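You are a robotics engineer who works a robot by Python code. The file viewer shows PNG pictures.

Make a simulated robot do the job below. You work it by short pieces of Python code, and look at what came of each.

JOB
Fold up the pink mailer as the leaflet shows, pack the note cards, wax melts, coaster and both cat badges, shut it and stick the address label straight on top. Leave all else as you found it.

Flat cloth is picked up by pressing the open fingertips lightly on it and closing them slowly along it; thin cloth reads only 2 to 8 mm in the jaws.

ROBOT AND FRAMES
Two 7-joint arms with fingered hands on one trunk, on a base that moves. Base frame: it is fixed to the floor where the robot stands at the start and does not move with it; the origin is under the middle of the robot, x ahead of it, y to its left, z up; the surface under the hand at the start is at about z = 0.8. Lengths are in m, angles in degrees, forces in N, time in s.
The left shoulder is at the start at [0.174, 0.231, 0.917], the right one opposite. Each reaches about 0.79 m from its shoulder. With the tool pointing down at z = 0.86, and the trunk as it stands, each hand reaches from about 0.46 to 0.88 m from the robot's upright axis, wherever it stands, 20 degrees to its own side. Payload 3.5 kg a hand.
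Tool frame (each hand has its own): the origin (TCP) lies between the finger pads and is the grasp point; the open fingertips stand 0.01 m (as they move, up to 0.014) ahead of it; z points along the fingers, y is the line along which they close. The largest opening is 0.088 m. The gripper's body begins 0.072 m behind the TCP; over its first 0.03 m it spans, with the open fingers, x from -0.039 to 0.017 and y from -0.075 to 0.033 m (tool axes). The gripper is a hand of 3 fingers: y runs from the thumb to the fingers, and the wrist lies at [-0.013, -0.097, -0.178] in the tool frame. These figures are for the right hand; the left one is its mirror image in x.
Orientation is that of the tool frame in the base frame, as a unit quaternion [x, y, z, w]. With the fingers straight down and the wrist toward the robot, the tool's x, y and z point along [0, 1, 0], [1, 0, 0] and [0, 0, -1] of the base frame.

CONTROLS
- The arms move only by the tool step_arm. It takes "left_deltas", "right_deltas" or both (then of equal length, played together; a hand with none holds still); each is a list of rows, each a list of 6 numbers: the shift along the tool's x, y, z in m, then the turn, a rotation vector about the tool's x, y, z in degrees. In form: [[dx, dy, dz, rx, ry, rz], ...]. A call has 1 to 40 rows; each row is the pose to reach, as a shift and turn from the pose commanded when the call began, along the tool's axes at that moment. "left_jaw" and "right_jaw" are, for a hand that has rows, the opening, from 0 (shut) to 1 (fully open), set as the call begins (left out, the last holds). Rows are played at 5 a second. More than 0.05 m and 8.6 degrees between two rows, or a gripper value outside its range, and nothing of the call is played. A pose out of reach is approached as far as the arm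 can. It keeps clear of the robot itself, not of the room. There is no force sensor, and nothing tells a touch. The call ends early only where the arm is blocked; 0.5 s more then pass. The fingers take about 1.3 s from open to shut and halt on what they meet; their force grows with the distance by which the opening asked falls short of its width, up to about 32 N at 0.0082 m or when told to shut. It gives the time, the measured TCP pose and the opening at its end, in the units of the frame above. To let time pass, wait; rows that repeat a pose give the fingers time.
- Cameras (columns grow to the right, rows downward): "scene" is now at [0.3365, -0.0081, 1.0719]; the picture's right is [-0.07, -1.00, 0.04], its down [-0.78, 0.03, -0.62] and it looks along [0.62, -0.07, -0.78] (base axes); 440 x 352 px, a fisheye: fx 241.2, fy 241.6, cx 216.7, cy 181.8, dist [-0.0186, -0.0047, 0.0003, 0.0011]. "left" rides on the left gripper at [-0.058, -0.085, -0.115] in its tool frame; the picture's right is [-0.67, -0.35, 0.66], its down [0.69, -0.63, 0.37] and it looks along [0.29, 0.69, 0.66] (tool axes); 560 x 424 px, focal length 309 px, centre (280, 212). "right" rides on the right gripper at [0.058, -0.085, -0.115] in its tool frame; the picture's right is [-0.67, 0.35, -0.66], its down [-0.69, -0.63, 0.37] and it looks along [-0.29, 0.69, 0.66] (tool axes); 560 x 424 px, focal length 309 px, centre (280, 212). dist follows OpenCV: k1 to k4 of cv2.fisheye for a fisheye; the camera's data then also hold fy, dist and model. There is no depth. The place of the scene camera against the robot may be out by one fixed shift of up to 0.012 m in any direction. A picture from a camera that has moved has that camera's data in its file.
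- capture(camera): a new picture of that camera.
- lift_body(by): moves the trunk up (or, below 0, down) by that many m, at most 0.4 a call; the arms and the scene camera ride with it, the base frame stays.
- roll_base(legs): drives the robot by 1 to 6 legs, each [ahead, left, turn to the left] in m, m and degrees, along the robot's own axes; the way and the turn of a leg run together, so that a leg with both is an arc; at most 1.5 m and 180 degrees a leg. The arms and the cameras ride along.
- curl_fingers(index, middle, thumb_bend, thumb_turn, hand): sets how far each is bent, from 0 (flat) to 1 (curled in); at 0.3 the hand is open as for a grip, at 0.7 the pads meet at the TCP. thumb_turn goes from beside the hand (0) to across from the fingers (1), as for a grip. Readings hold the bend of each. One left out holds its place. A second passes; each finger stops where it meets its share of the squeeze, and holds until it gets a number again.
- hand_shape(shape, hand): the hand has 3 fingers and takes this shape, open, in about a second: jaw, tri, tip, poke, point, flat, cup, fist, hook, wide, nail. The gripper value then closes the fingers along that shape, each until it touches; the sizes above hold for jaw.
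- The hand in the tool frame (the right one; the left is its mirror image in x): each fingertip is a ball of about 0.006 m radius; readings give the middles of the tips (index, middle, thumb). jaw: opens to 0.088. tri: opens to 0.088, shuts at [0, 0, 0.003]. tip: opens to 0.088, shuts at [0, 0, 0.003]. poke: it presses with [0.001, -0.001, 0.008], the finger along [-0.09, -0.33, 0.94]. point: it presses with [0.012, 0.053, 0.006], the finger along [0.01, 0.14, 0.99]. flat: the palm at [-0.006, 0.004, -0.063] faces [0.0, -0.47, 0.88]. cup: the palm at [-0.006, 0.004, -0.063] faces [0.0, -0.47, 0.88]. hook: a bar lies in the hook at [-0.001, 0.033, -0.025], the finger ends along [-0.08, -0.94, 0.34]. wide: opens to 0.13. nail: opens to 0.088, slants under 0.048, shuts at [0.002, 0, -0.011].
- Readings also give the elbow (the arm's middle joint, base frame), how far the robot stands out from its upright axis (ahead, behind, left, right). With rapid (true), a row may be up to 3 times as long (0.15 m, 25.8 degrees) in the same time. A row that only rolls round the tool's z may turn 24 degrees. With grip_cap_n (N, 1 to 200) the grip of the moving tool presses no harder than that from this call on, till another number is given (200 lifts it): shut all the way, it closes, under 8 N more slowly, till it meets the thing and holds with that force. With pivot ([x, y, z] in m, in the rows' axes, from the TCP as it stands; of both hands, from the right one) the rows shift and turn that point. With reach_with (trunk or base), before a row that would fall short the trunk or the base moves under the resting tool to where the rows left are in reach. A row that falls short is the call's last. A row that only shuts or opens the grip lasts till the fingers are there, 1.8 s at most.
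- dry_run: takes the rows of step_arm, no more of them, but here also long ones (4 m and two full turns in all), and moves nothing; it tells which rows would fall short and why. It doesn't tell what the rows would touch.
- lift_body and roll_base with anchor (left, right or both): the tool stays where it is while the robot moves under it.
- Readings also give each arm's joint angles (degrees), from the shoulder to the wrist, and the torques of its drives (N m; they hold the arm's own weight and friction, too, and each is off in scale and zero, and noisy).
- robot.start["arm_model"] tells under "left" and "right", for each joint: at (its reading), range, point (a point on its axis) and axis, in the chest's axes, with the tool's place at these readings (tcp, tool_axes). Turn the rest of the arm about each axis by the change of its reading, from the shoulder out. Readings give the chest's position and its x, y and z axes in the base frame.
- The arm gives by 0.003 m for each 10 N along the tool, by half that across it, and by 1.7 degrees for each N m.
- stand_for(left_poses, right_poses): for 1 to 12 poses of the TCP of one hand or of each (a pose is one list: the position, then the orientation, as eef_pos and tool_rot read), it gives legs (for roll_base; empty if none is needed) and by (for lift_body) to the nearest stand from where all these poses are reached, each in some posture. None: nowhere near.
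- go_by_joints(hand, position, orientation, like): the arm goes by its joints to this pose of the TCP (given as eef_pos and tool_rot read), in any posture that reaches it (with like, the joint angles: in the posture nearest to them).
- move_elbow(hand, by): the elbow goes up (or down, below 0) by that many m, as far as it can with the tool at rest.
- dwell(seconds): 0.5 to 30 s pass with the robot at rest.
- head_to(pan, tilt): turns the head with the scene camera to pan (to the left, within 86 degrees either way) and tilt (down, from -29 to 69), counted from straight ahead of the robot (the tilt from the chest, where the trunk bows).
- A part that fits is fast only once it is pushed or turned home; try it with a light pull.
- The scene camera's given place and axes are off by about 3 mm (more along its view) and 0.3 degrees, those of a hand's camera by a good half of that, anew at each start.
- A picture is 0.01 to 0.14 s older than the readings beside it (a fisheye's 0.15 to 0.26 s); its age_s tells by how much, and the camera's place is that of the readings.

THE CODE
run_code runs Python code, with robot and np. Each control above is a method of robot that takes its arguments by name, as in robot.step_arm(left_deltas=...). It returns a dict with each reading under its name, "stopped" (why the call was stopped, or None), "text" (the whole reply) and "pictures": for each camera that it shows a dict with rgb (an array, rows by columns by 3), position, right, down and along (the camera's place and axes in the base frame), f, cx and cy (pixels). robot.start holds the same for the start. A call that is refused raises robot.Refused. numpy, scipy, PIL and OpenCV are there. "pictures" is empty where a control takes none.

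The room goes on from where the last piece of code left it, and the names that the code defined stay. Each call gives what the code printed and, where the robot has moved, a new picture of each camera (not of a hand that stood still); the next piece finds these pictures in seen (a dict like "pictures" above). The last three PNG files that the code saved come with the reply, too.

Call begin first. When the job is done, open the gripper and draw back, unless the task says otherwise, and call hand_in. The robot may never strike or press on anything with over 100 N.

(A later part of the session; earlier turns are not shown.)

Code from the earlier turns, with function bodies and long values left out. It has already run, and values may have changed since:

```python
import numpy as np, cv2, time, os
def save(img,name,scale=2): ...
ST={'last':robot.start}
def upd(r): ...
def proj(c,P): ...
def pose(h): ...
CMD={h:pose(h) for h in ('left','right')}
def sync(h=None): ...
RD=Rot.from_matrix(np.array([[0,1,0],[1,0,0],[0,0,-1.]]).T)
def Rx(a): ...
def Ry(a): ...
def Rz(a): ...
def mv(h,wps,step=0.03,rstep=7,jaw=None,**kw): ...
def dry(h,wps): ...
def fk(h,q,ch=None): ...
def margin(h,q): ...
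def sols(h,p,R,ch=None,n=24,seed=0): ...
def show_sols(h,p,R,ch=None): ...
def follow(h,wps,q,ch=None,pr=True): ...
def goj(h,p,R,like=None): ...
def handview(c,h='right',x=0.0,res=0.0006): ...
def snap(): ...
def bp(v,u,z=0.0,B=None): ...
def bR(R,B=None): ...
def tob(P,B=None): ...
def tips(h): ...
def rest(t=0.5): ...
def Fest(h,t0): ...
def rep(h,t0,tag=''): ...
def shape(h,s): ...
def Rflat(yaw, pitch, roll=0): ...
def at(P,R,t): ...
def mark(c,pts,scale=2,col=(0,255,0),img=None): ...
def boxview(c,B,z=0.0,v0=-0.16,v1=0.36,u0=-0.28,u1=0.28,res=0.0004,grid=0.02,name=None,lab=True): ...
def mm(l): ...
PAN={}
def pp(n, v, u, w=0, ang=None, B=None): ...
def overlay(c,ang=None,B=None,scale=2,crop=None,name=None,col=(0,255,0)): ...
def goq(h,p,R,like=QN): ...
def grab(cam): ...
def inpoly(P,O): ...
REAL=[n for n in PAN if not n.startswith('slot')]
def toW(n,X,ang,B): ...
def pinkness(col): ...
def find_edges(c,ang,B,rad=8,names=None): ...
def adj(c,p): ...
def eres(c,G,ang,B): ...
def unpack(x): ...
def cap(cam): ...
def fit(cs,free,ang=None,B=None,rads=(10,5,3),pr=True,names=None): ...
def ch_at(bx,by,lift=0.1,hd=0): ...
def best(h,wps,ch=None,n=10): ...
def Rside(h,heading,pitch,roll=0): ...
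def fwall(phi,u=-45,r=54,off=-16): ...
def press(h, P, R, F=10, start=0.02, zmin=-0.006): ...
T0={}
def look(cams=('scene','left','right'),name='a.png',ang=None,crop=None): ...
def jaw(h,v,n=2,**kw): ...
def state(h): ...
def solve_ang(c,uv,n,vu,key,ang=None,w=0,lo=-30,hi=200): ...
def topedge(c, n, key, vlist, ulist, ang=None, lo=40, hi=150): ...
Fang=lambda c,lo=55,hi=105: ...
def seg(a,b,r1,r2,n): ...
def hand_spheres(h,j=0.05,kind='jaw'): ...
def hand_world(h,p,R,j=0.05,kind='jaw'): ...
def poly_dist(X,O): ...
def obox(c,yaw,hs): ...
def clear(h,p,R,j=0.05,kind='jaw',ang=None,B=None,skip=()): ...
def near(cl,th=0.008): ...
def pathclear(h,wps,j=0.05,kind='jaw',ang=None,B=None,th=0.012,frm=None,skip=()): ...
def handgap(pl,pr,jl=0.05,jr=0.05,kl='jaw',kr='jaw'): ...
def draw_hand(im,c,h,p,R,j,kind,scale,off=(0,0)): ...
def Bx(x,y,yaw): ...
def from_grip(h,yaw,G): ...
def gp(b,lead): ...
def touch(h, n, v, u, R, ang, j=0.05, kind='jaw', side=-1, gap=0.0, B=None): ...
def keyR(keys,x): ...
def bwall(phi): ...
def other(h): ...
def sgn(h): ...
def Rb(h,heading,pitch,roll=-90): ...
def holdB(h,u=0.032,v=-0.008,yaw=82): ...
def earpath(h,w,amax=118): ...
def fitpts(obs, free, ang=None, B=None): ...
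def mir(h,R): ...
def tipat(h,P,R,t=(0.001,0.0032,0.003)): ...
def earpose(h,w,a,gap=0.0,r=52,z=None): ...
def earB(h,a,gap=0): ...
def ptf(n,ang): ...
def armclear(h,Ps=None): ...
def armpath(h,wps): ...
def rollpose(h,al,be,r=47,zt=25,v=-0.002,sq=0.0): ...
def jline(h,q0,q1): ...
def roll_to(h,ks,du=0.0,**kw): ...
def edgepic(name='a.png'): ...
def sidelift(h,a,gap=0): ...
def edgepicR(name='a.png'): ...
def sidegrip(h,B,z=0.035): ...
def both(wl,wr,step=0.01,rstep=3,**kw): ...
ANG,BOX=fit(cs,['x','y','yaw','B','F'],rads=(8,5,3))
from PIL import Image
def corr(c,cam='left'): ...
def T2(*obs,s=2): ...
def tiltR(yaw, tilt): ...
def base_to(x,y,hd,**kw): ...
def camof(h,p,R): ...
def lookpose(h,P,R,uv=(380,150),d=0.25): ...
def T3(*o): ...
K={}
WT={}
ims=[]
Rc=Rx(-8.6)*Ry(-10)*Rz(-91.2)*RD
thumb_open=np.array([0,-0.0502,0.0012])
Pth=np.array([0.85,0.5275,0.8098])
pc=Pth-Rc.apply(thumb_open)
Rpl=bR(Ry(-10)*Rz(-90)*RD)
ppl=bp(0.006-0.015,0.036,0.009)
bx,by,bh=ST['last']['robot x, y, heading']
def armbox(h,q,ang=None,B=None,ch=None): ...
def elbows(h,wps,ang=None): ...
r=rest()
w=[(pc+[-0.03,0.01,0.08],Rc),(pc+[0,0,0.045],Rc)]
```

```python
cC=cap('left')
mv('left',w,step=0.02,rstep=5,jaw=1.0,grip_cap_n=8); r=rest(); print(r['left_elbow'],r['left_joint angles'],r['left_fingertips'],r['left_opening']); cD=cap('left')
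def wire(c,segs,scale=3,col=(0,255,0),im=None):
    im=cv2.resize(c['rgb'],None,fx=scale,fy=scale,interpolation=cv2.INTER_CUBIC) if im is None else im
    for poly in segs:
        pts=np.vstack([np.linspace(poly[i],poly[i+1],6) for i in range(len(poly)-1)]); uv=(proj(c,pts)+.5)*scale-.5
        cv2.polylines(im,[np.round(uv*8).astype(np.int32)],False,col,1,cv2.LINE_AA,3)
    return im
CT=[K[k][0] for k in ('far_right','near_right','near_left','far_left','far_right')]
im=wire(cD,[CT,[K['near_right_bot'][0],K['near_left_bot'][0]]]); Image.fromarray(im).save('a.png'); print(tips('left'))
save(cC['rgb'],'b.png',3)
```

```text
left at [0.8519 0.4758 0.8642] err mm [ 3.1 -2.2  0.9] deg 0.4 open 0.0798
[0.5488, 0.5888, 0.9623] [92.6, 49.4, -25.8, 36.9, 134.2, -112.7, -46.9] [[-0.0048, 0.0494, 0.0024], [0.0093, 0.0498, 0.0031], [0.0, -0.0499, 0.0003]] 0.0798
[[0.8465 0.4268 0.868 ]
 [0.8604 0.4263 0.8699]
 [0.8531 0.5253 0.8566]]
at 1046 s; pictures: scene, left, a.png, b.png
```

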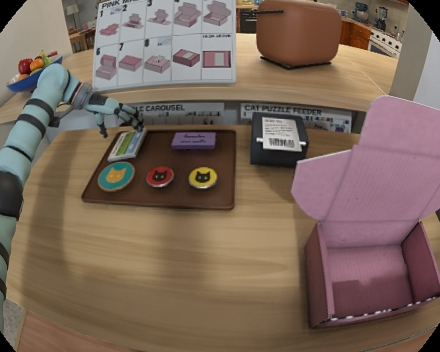

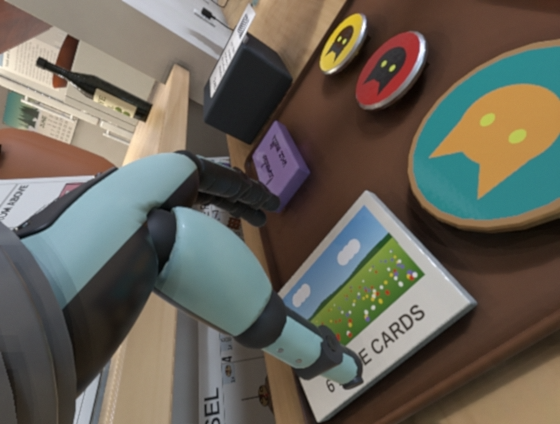

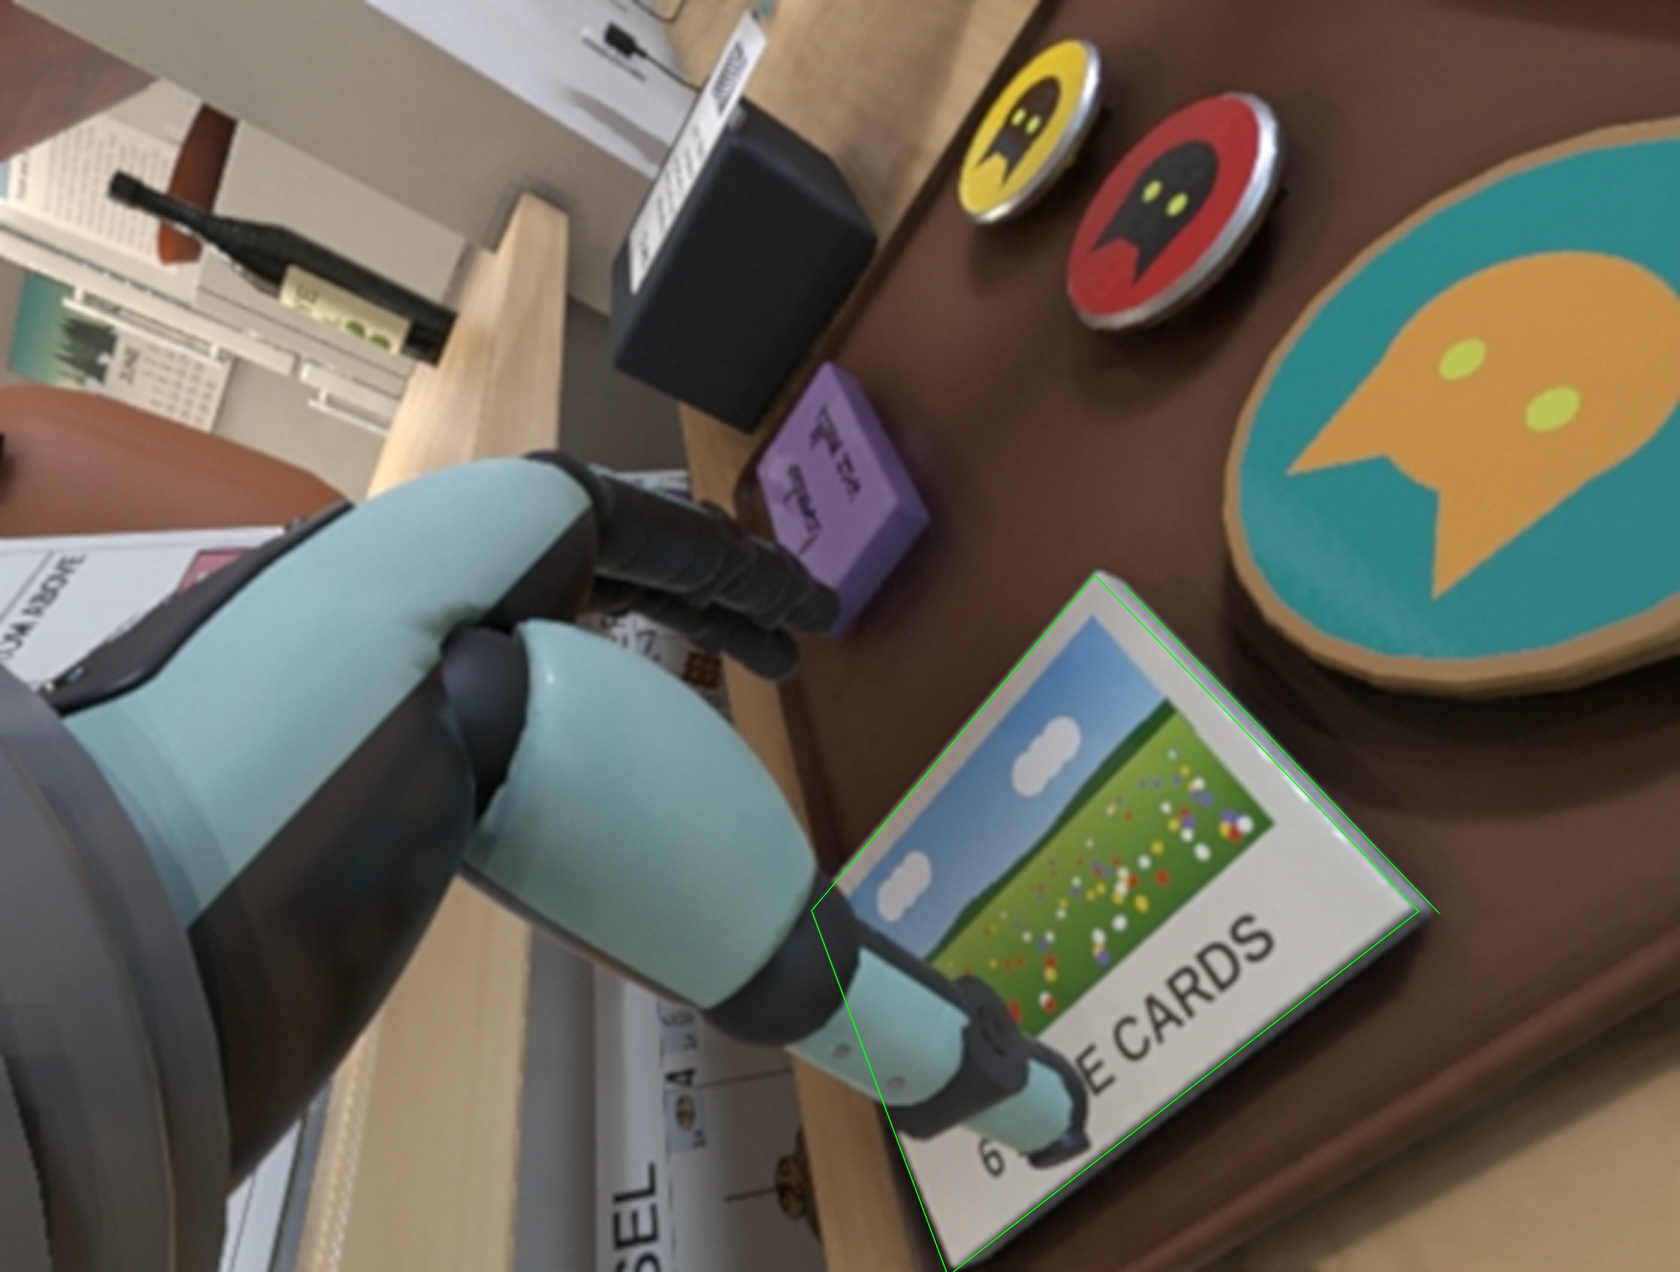

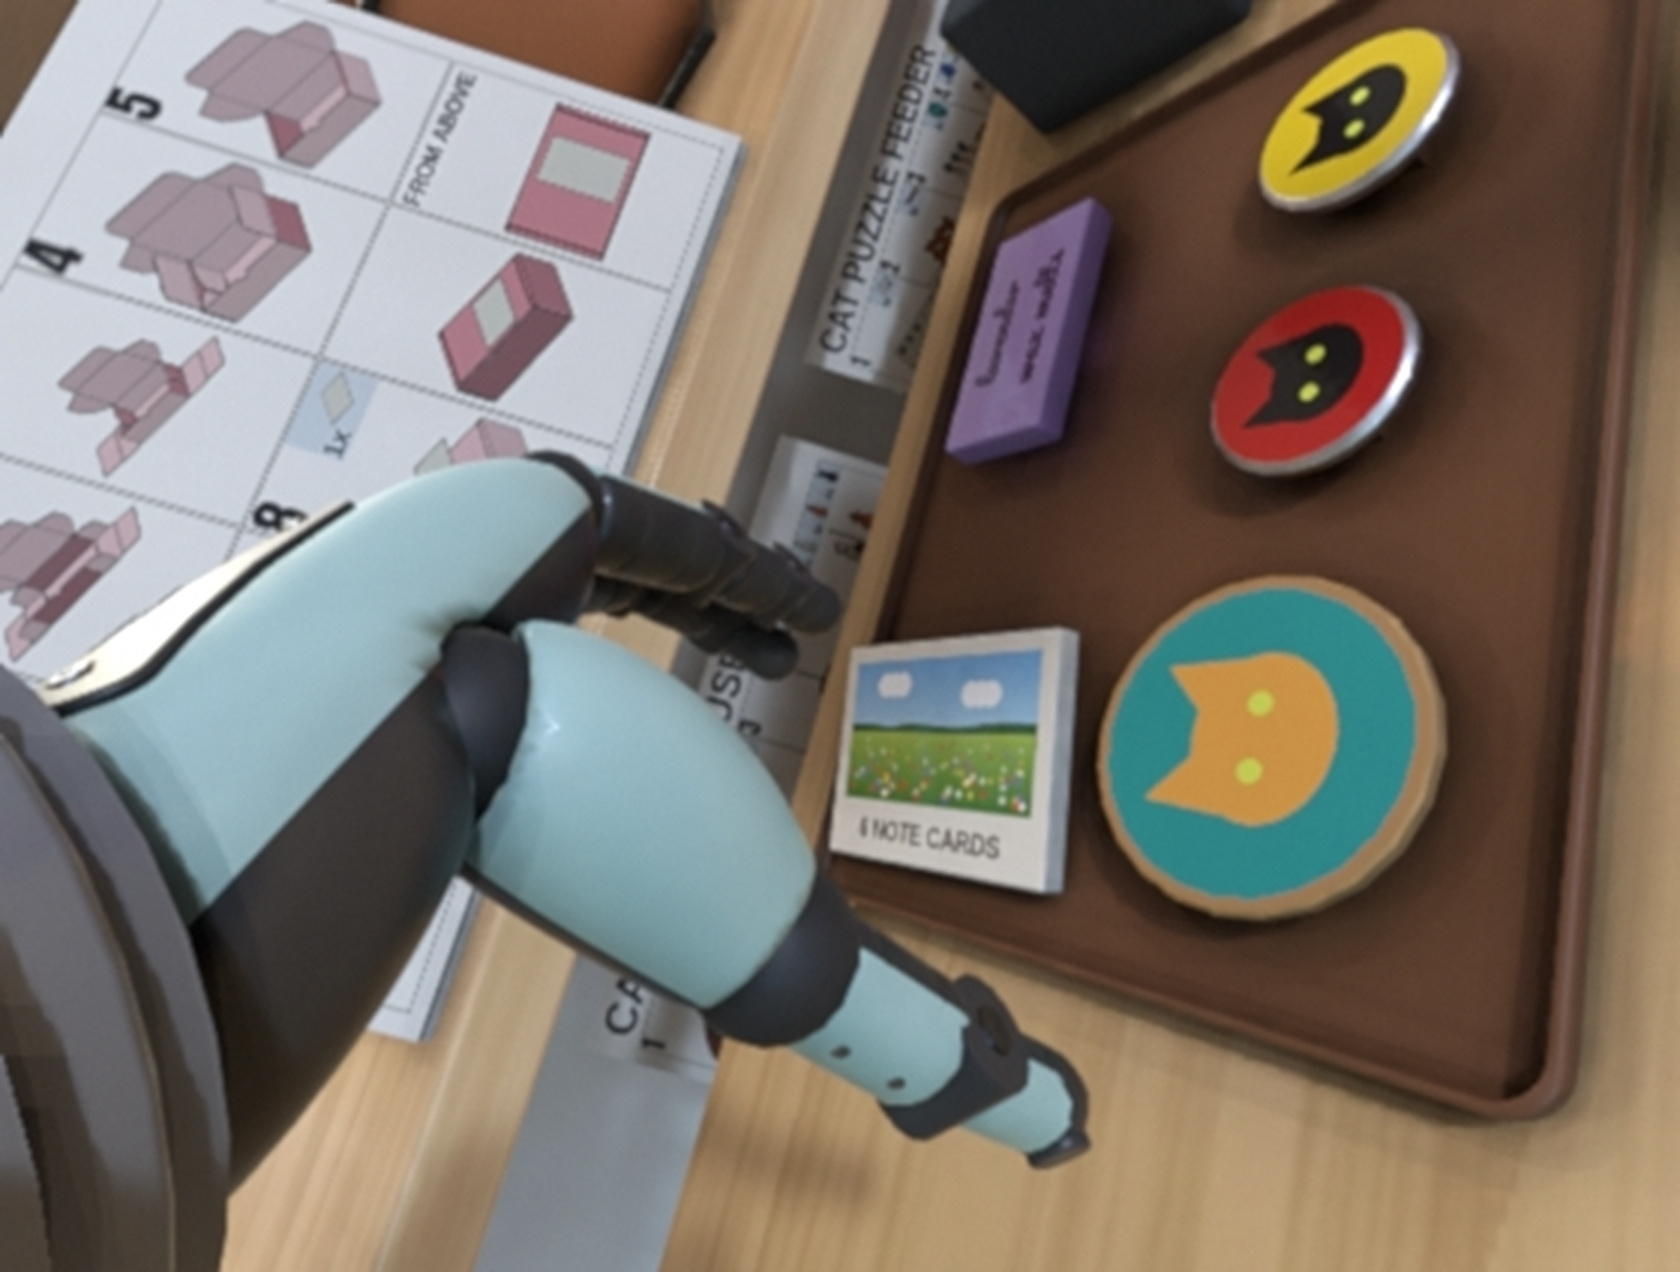

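```python
OFF={'left':np.zeros(3),'right':np.zeros(3)}
def mvc(h,p,R,n=2,tol=0.0008,step=0.01,rstep=3,keep=True,**kw):
    p=np.array(p,float); off=OFF[h].copy() if keep else np.zeros(3)
    for i in range(n+1):
        r=mv(h,(p+off,R),step=step,rstep=rstep,quiet=True,**kw)
        if r['bad']: return r
        rest(); e=pose(h)[0]-p
        if np.abs(e).max()<tol or i==n: break
        off=off-0.8*e
    OFF[h]=off; print(h,'at',pose(h)[0],'err',np.round(e*1000,1),'off',np.round(off*1000,1),'deg %.1f'%np.degrees((pose(h)[1]*R.inv()).magnitude())); return r
mvc('left',pc+[0,0,0.011],Rc); T0['left']=ST['last']['left_joint torques']; print(tips('left'))
cD=cap('left'); im=wire(cD,[CT]); 
for t in tips('left'):
    u,v=(proj(cD,t)+.5)*3; cv2.circle(im,(int(u),int(v)),int(0.006/np.linalg.norm(t-cD['position'])*309*3),(255,255,0),1)
Image.fromarray(im).save('a.png')
```

```text
left at [0.8481 0.4766 0.8297] err [-0.7 -1.4  0.4] off [-1.2 -0.8 -0.7] deg 0.4
[[0.8427 0.4274 0.8336]
 [0.8566 0.4269 0.8355]
 [0.8493 0.5259 0.8222]]
at 1052 s; pictures: scene, left, a.png
```

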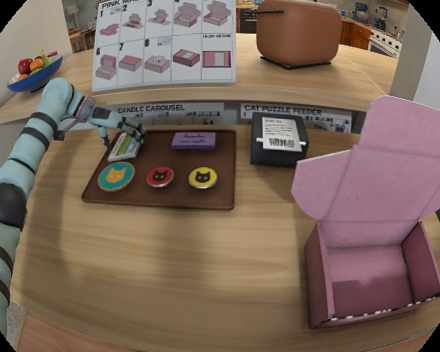

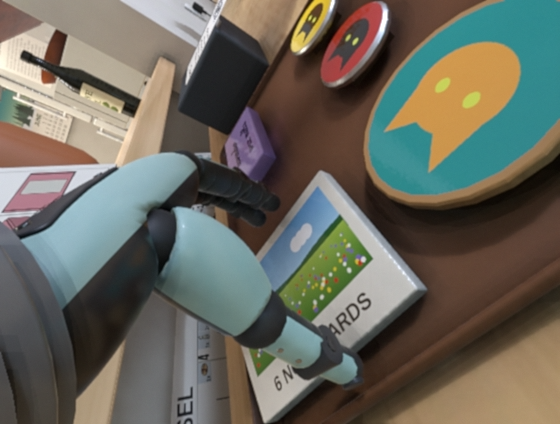

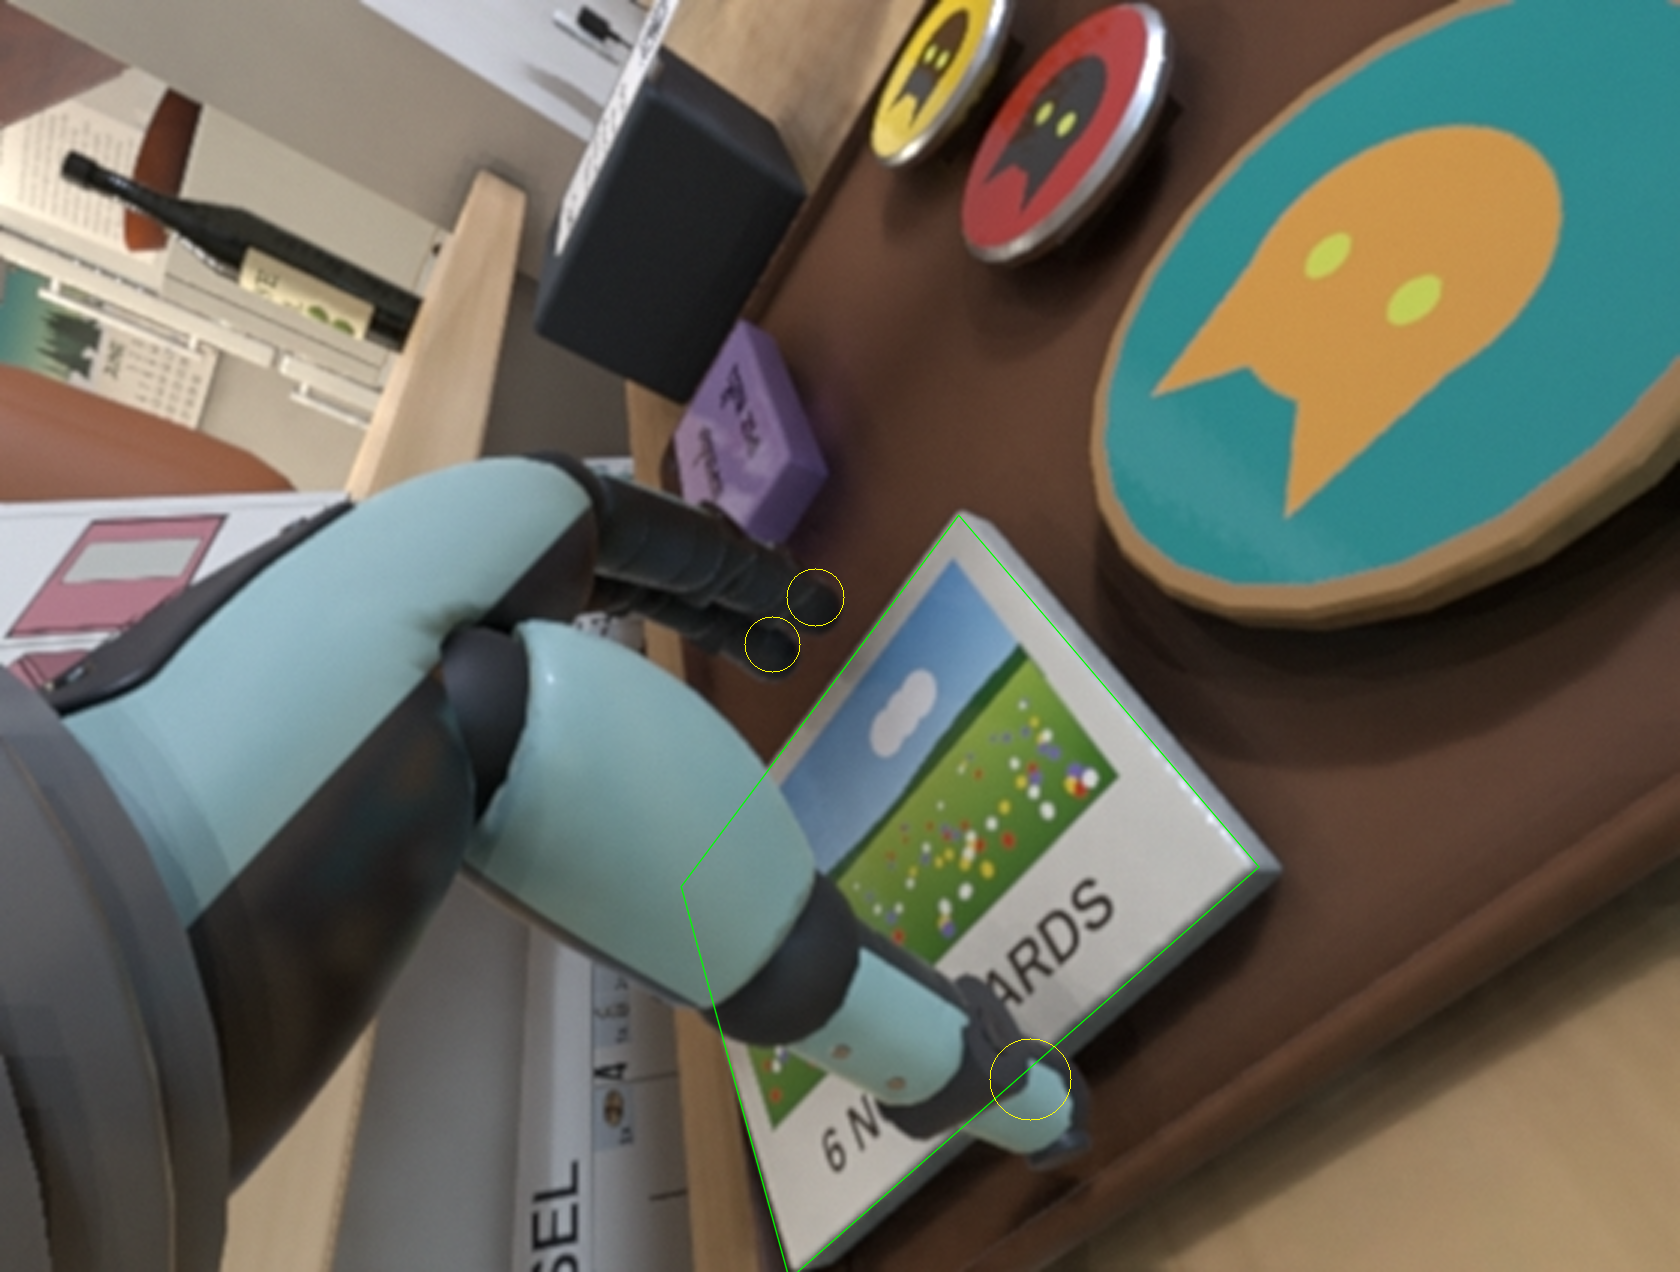

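```python
for dz in (0.006,0.003,0.001,-0.001):
    mv('left',(pc+OFF['left']+[0,0.0012,dz],Rc),step=0.003,quiet=True); r=rest(); f=Fest('left',T0['left']); print(dz,'F',f,'thumb',tips('left')[2],'tcp',pose('left')[0],r['left_bend'])
    if f[2]>5: break
cD=cap('left'); im=wire(cD,[CT]); 
for t in tips('left'):
    u,v=(proj(cD,t)+.5)*3; cv2.circle(im,(int(u),int(v)),int(0.006/np.linalg.norm(t-cD['position'])*309*3),(255,255,0),1)
Image.fromarray(im).save('a.png'); print(tips('left'))
```

```text
0.006 F [ 0.9 -0.3 -0.1] thumb [0.8505 0.5288 0.817 ] tcp [0.8493 0.4795 0.8245] [0.32, 0.3, 0.35, 0.97]
0.003 F [ 0.6 -0.  -0.1] thumb [0.8489 0.5267 0.8141] tcp [0.8477 0.4774 0.8216] [0.32, 0.3, 0.35, 0.97]
0.001 F [ 0.7 -0.1 -0.6] thumb [0.8486 0.5272 0.8122] tcp [0.8474 0.4779 0.8197] [0.32, 0.3, 0.35, 0.97]
-0.001 F [ 1.3 -0.2  0.3] thumb [0.8486 0.5272 0.811 ] tcp [0.8474 0.4779 0.8185] [0.32, 0.3, 0.35, 0.97]
[[0.842  0.4287 0.8224]
 [0.8559 0.4282 0.8243]
 [0.8486 0.5272 0.811 ]]
at 1059 s; pictures: scene, left, a.png
```

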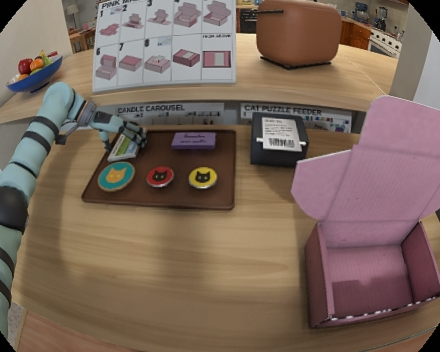

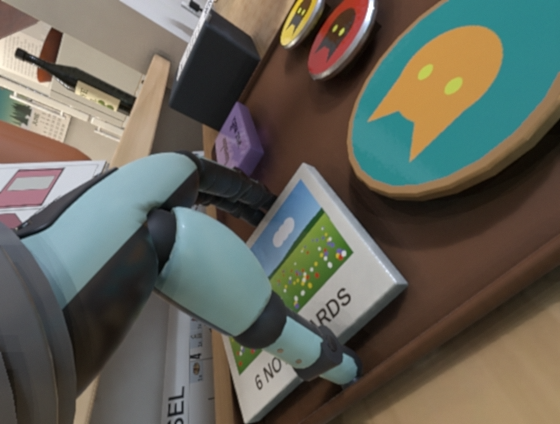

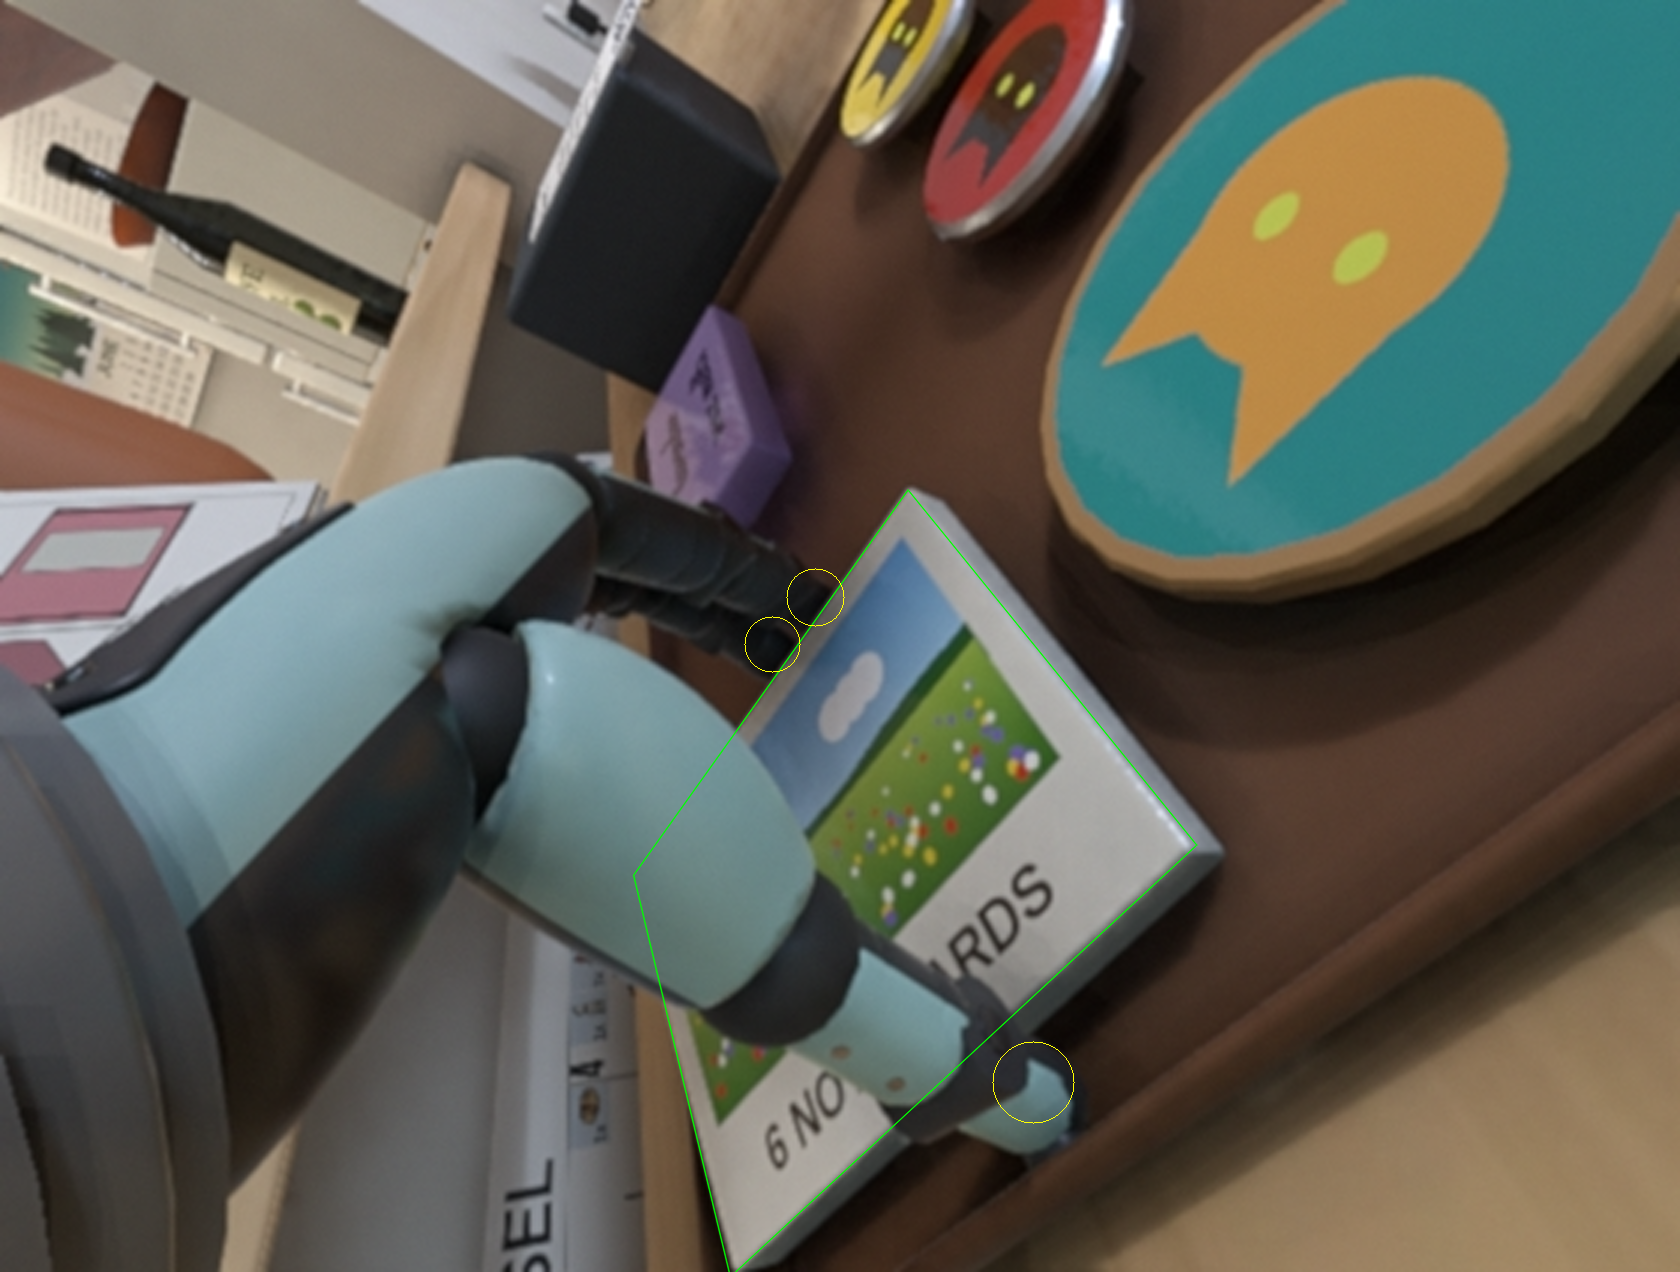

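```python
mv('left',(pc+OFF['left']+[0,0.0012,-0.002],Rc),step=0.003,quiet=True); r=rest(); print('F',Fest('left',T0['left']),tips('left')[2])
r=jaw('left',0.80,n=6,grip_cap_n=9); print(r['left_opening'],r['left_fingertips'],r['left_bend'],Fest('left',T0['left'])); print(tips('left'))
cE=cap('left')
Image.fromarray(wire(cE,[CT])).save('a.png')
```

```text
F [-0.2  1.   3.3] [0.8479 0.5242 0.8111]
0.0739 [[-0.0048, 0.0421, 0.0027], [0.0082, 0.0433, 0.0028], [0.0, -0.0445, 0.0016]] [0.37, 0.36, 0.36, 0.98] [-0.9  0.9  3.6]
[[0.8418 0.4359 0.8213]
 [0.8546 0.4348 0.8237]
 [0.8483 0.5218 0.8113]]
at 1064 s; pictures: scene, left, a.png
```

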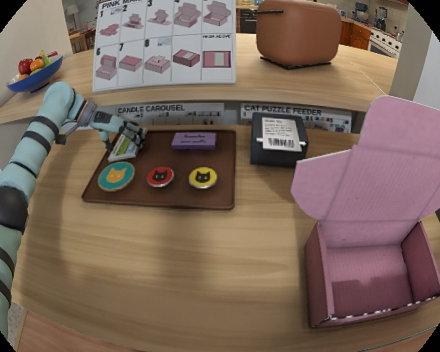

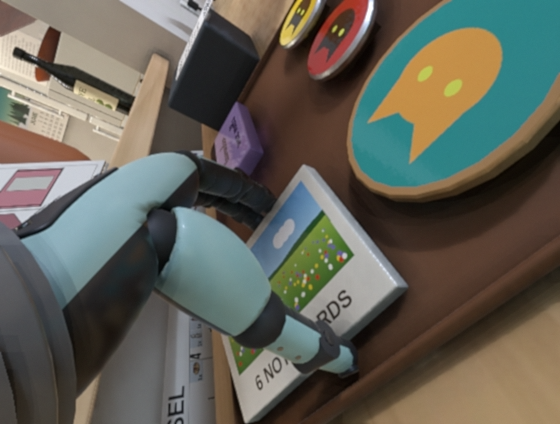

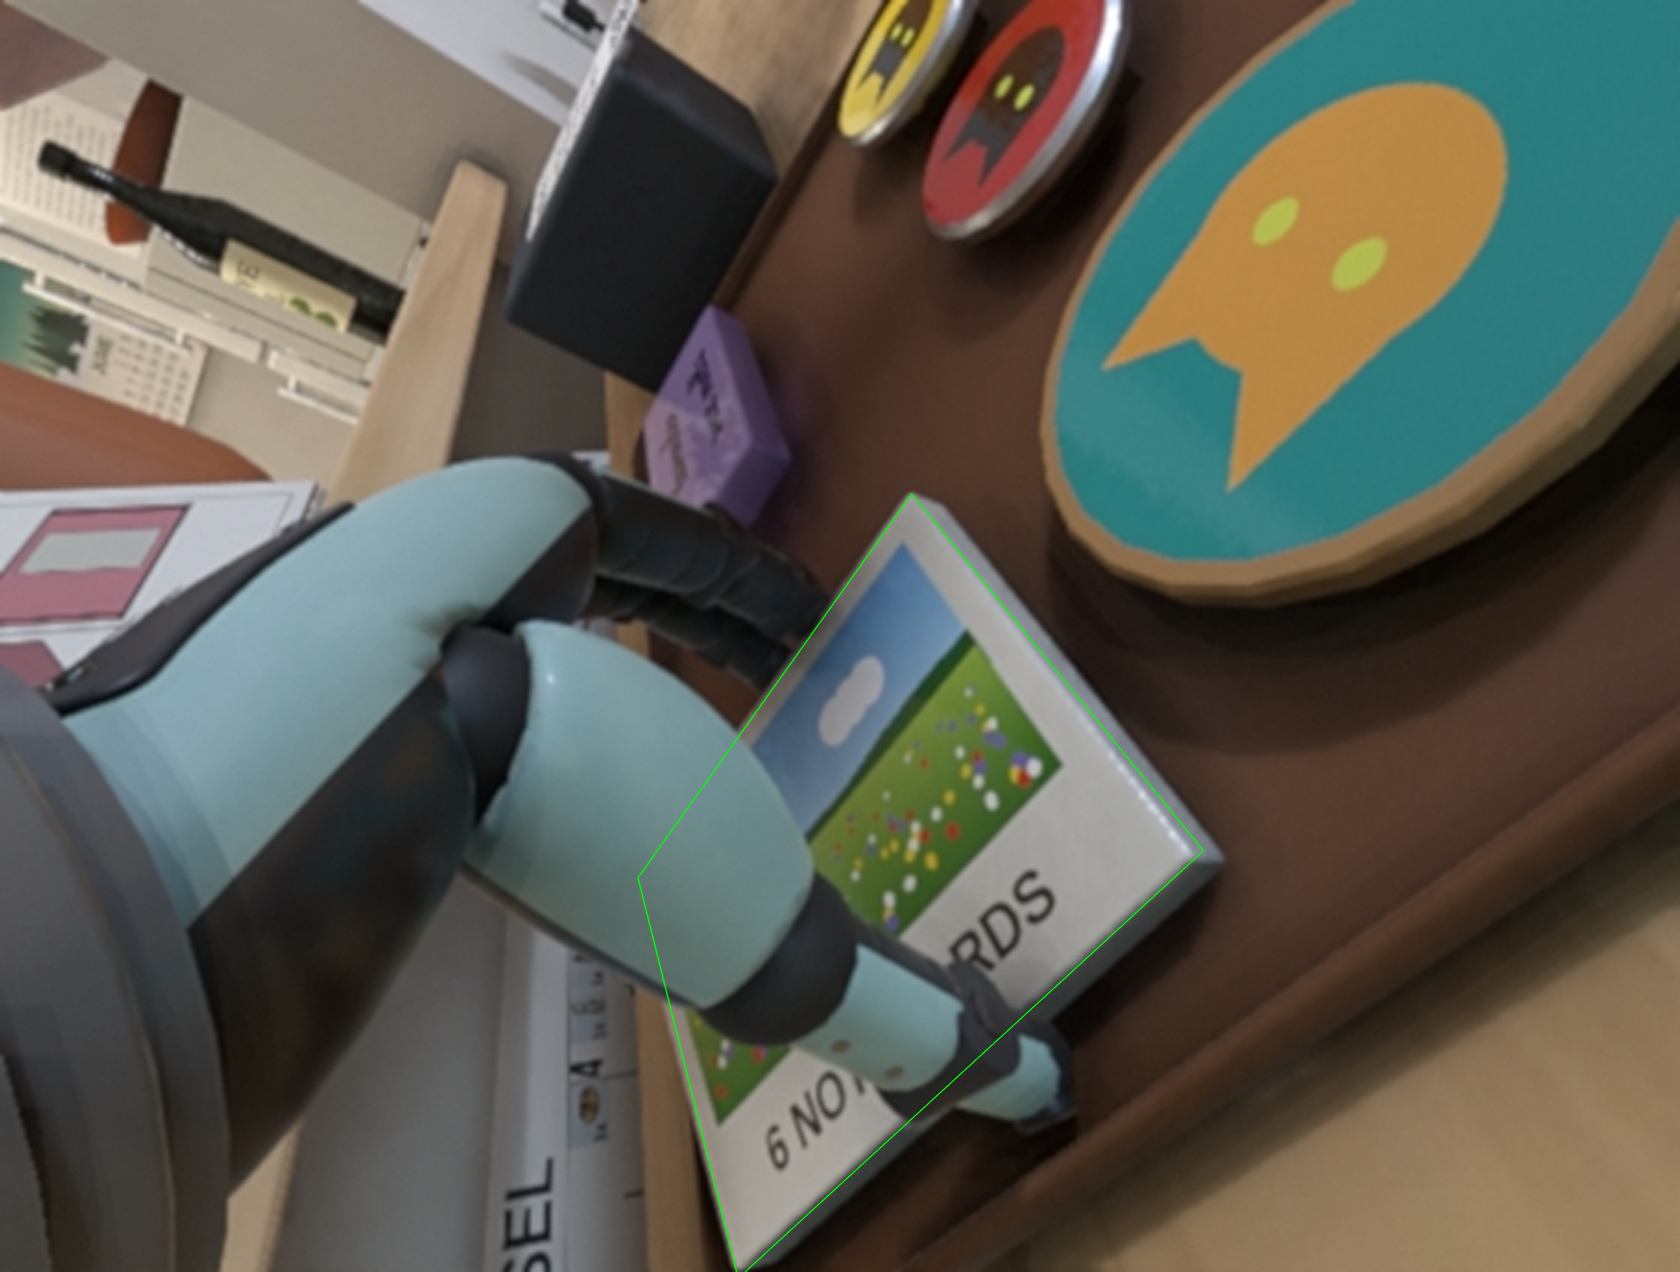

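```python
r=jaw('left',0.70,n=5,grip_cap_n=9); print(r['left_opening'],r['left_fingertips'],r['left_bend'])
mv('left',(CMD['left'][0]+[-0.002,0,0.022],Rc),step=0.004); r=rest(); print(r['left_opening'],r['left_fingertips'],r['left_bend'])
cF=cap('left'); save(cF['rgb'],'a.png',2)
```

```text
0.0736 [[-0.0048, 0.0421, 0.0027], [0.0082, 0.0433, 0.0028], [0.0, -0.0445, 0.0016]] [0.37, 0.36, 0.36, 0.98]
left at [0.8464 0.4778 0.8377] err mm [ 0.8 -0.6  0.1] deg 0.4 open 0.075
0.0751 [[-0.0061, 0.0428, 0.003], [0.0086, 0.0438, 0.0036], [0.0, -0.0445, 0.0016]] [0.37, 0.35, 0.36, 0.98]
at 1068 s; pictures: scene, left, a.png
```

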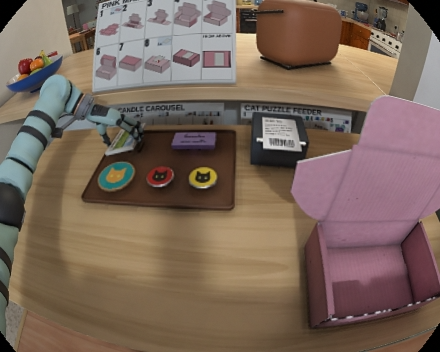

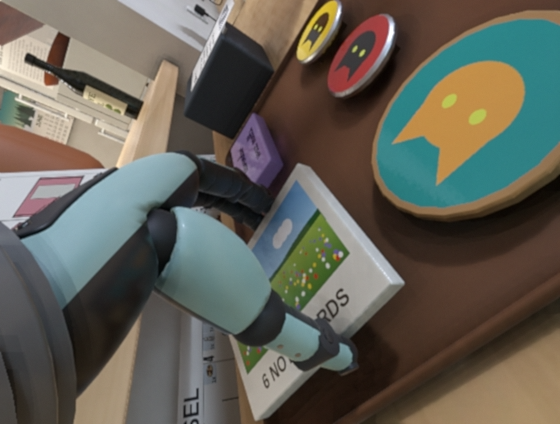

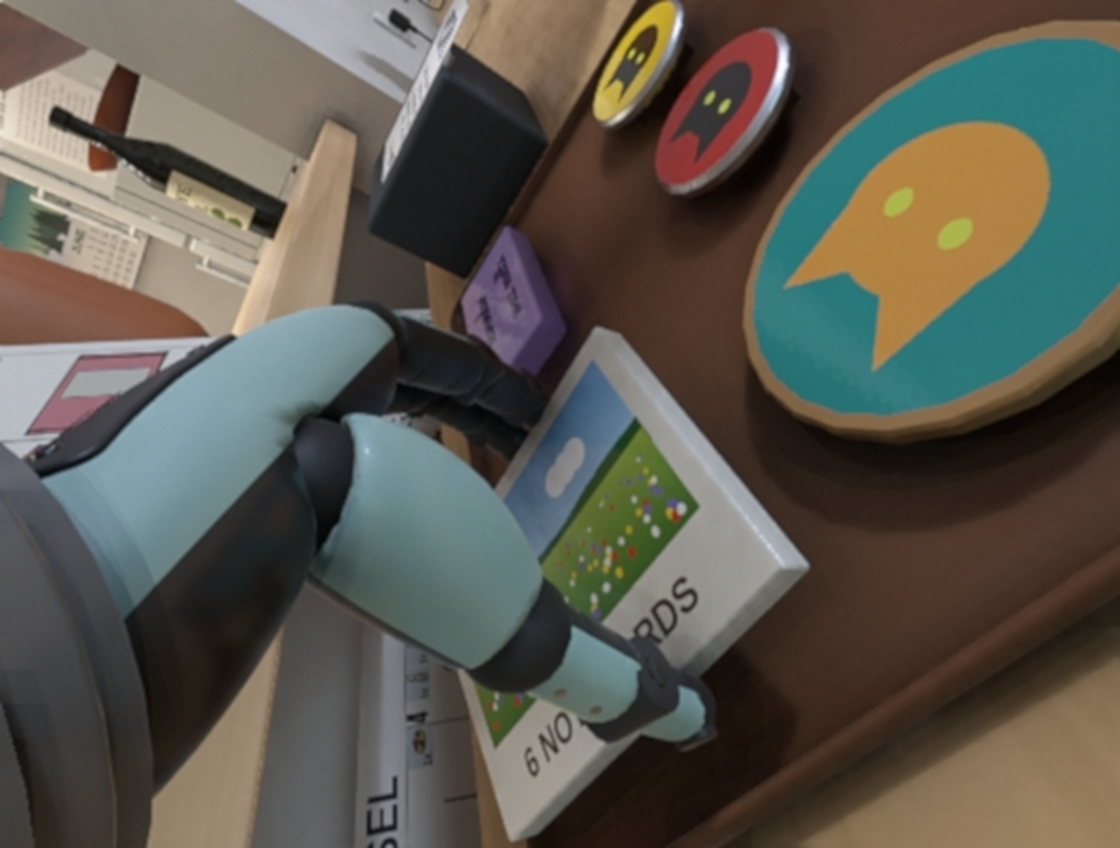

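```python
p0=CMD['left'][0]
w=[(p0+[-0.01,0,0.035],Rc),(np.array([0.74,0.46,0.885]),Rc)]
elbows('left',w); mv('left',w,step=0.012); r=rest(); print(r['left_opening'],r['left_fingertips'],r['left_elbow'])
cG=cap('left'); save(cG['rgb'],'a.png',3); cS=cap('scene'); save(cS['rgb'][90:230,40:240],'s.png',5)
```

```text
left elbow zmin 0.887 end [0.5  0.65 0.89] margin 29 err 0.000 [  69.   55.   -5.   84.  135. -117.  -17.] ('table', 37) ('SL', 360)
left at [0.74   0.4616 0.8848] err mm [ 0.   1.6 -0.2] deg 0.4 open 0.0751
0.0751 [[-0.0061, 0.0428, 0.003], [0.0086, 0.0438, 0.0036], [0.0006, -0.0449, 0.0029]] [0.4783, 0.6888, 0.9301]
at 1072 s; pictures: scene, left, a.png, s.png
```

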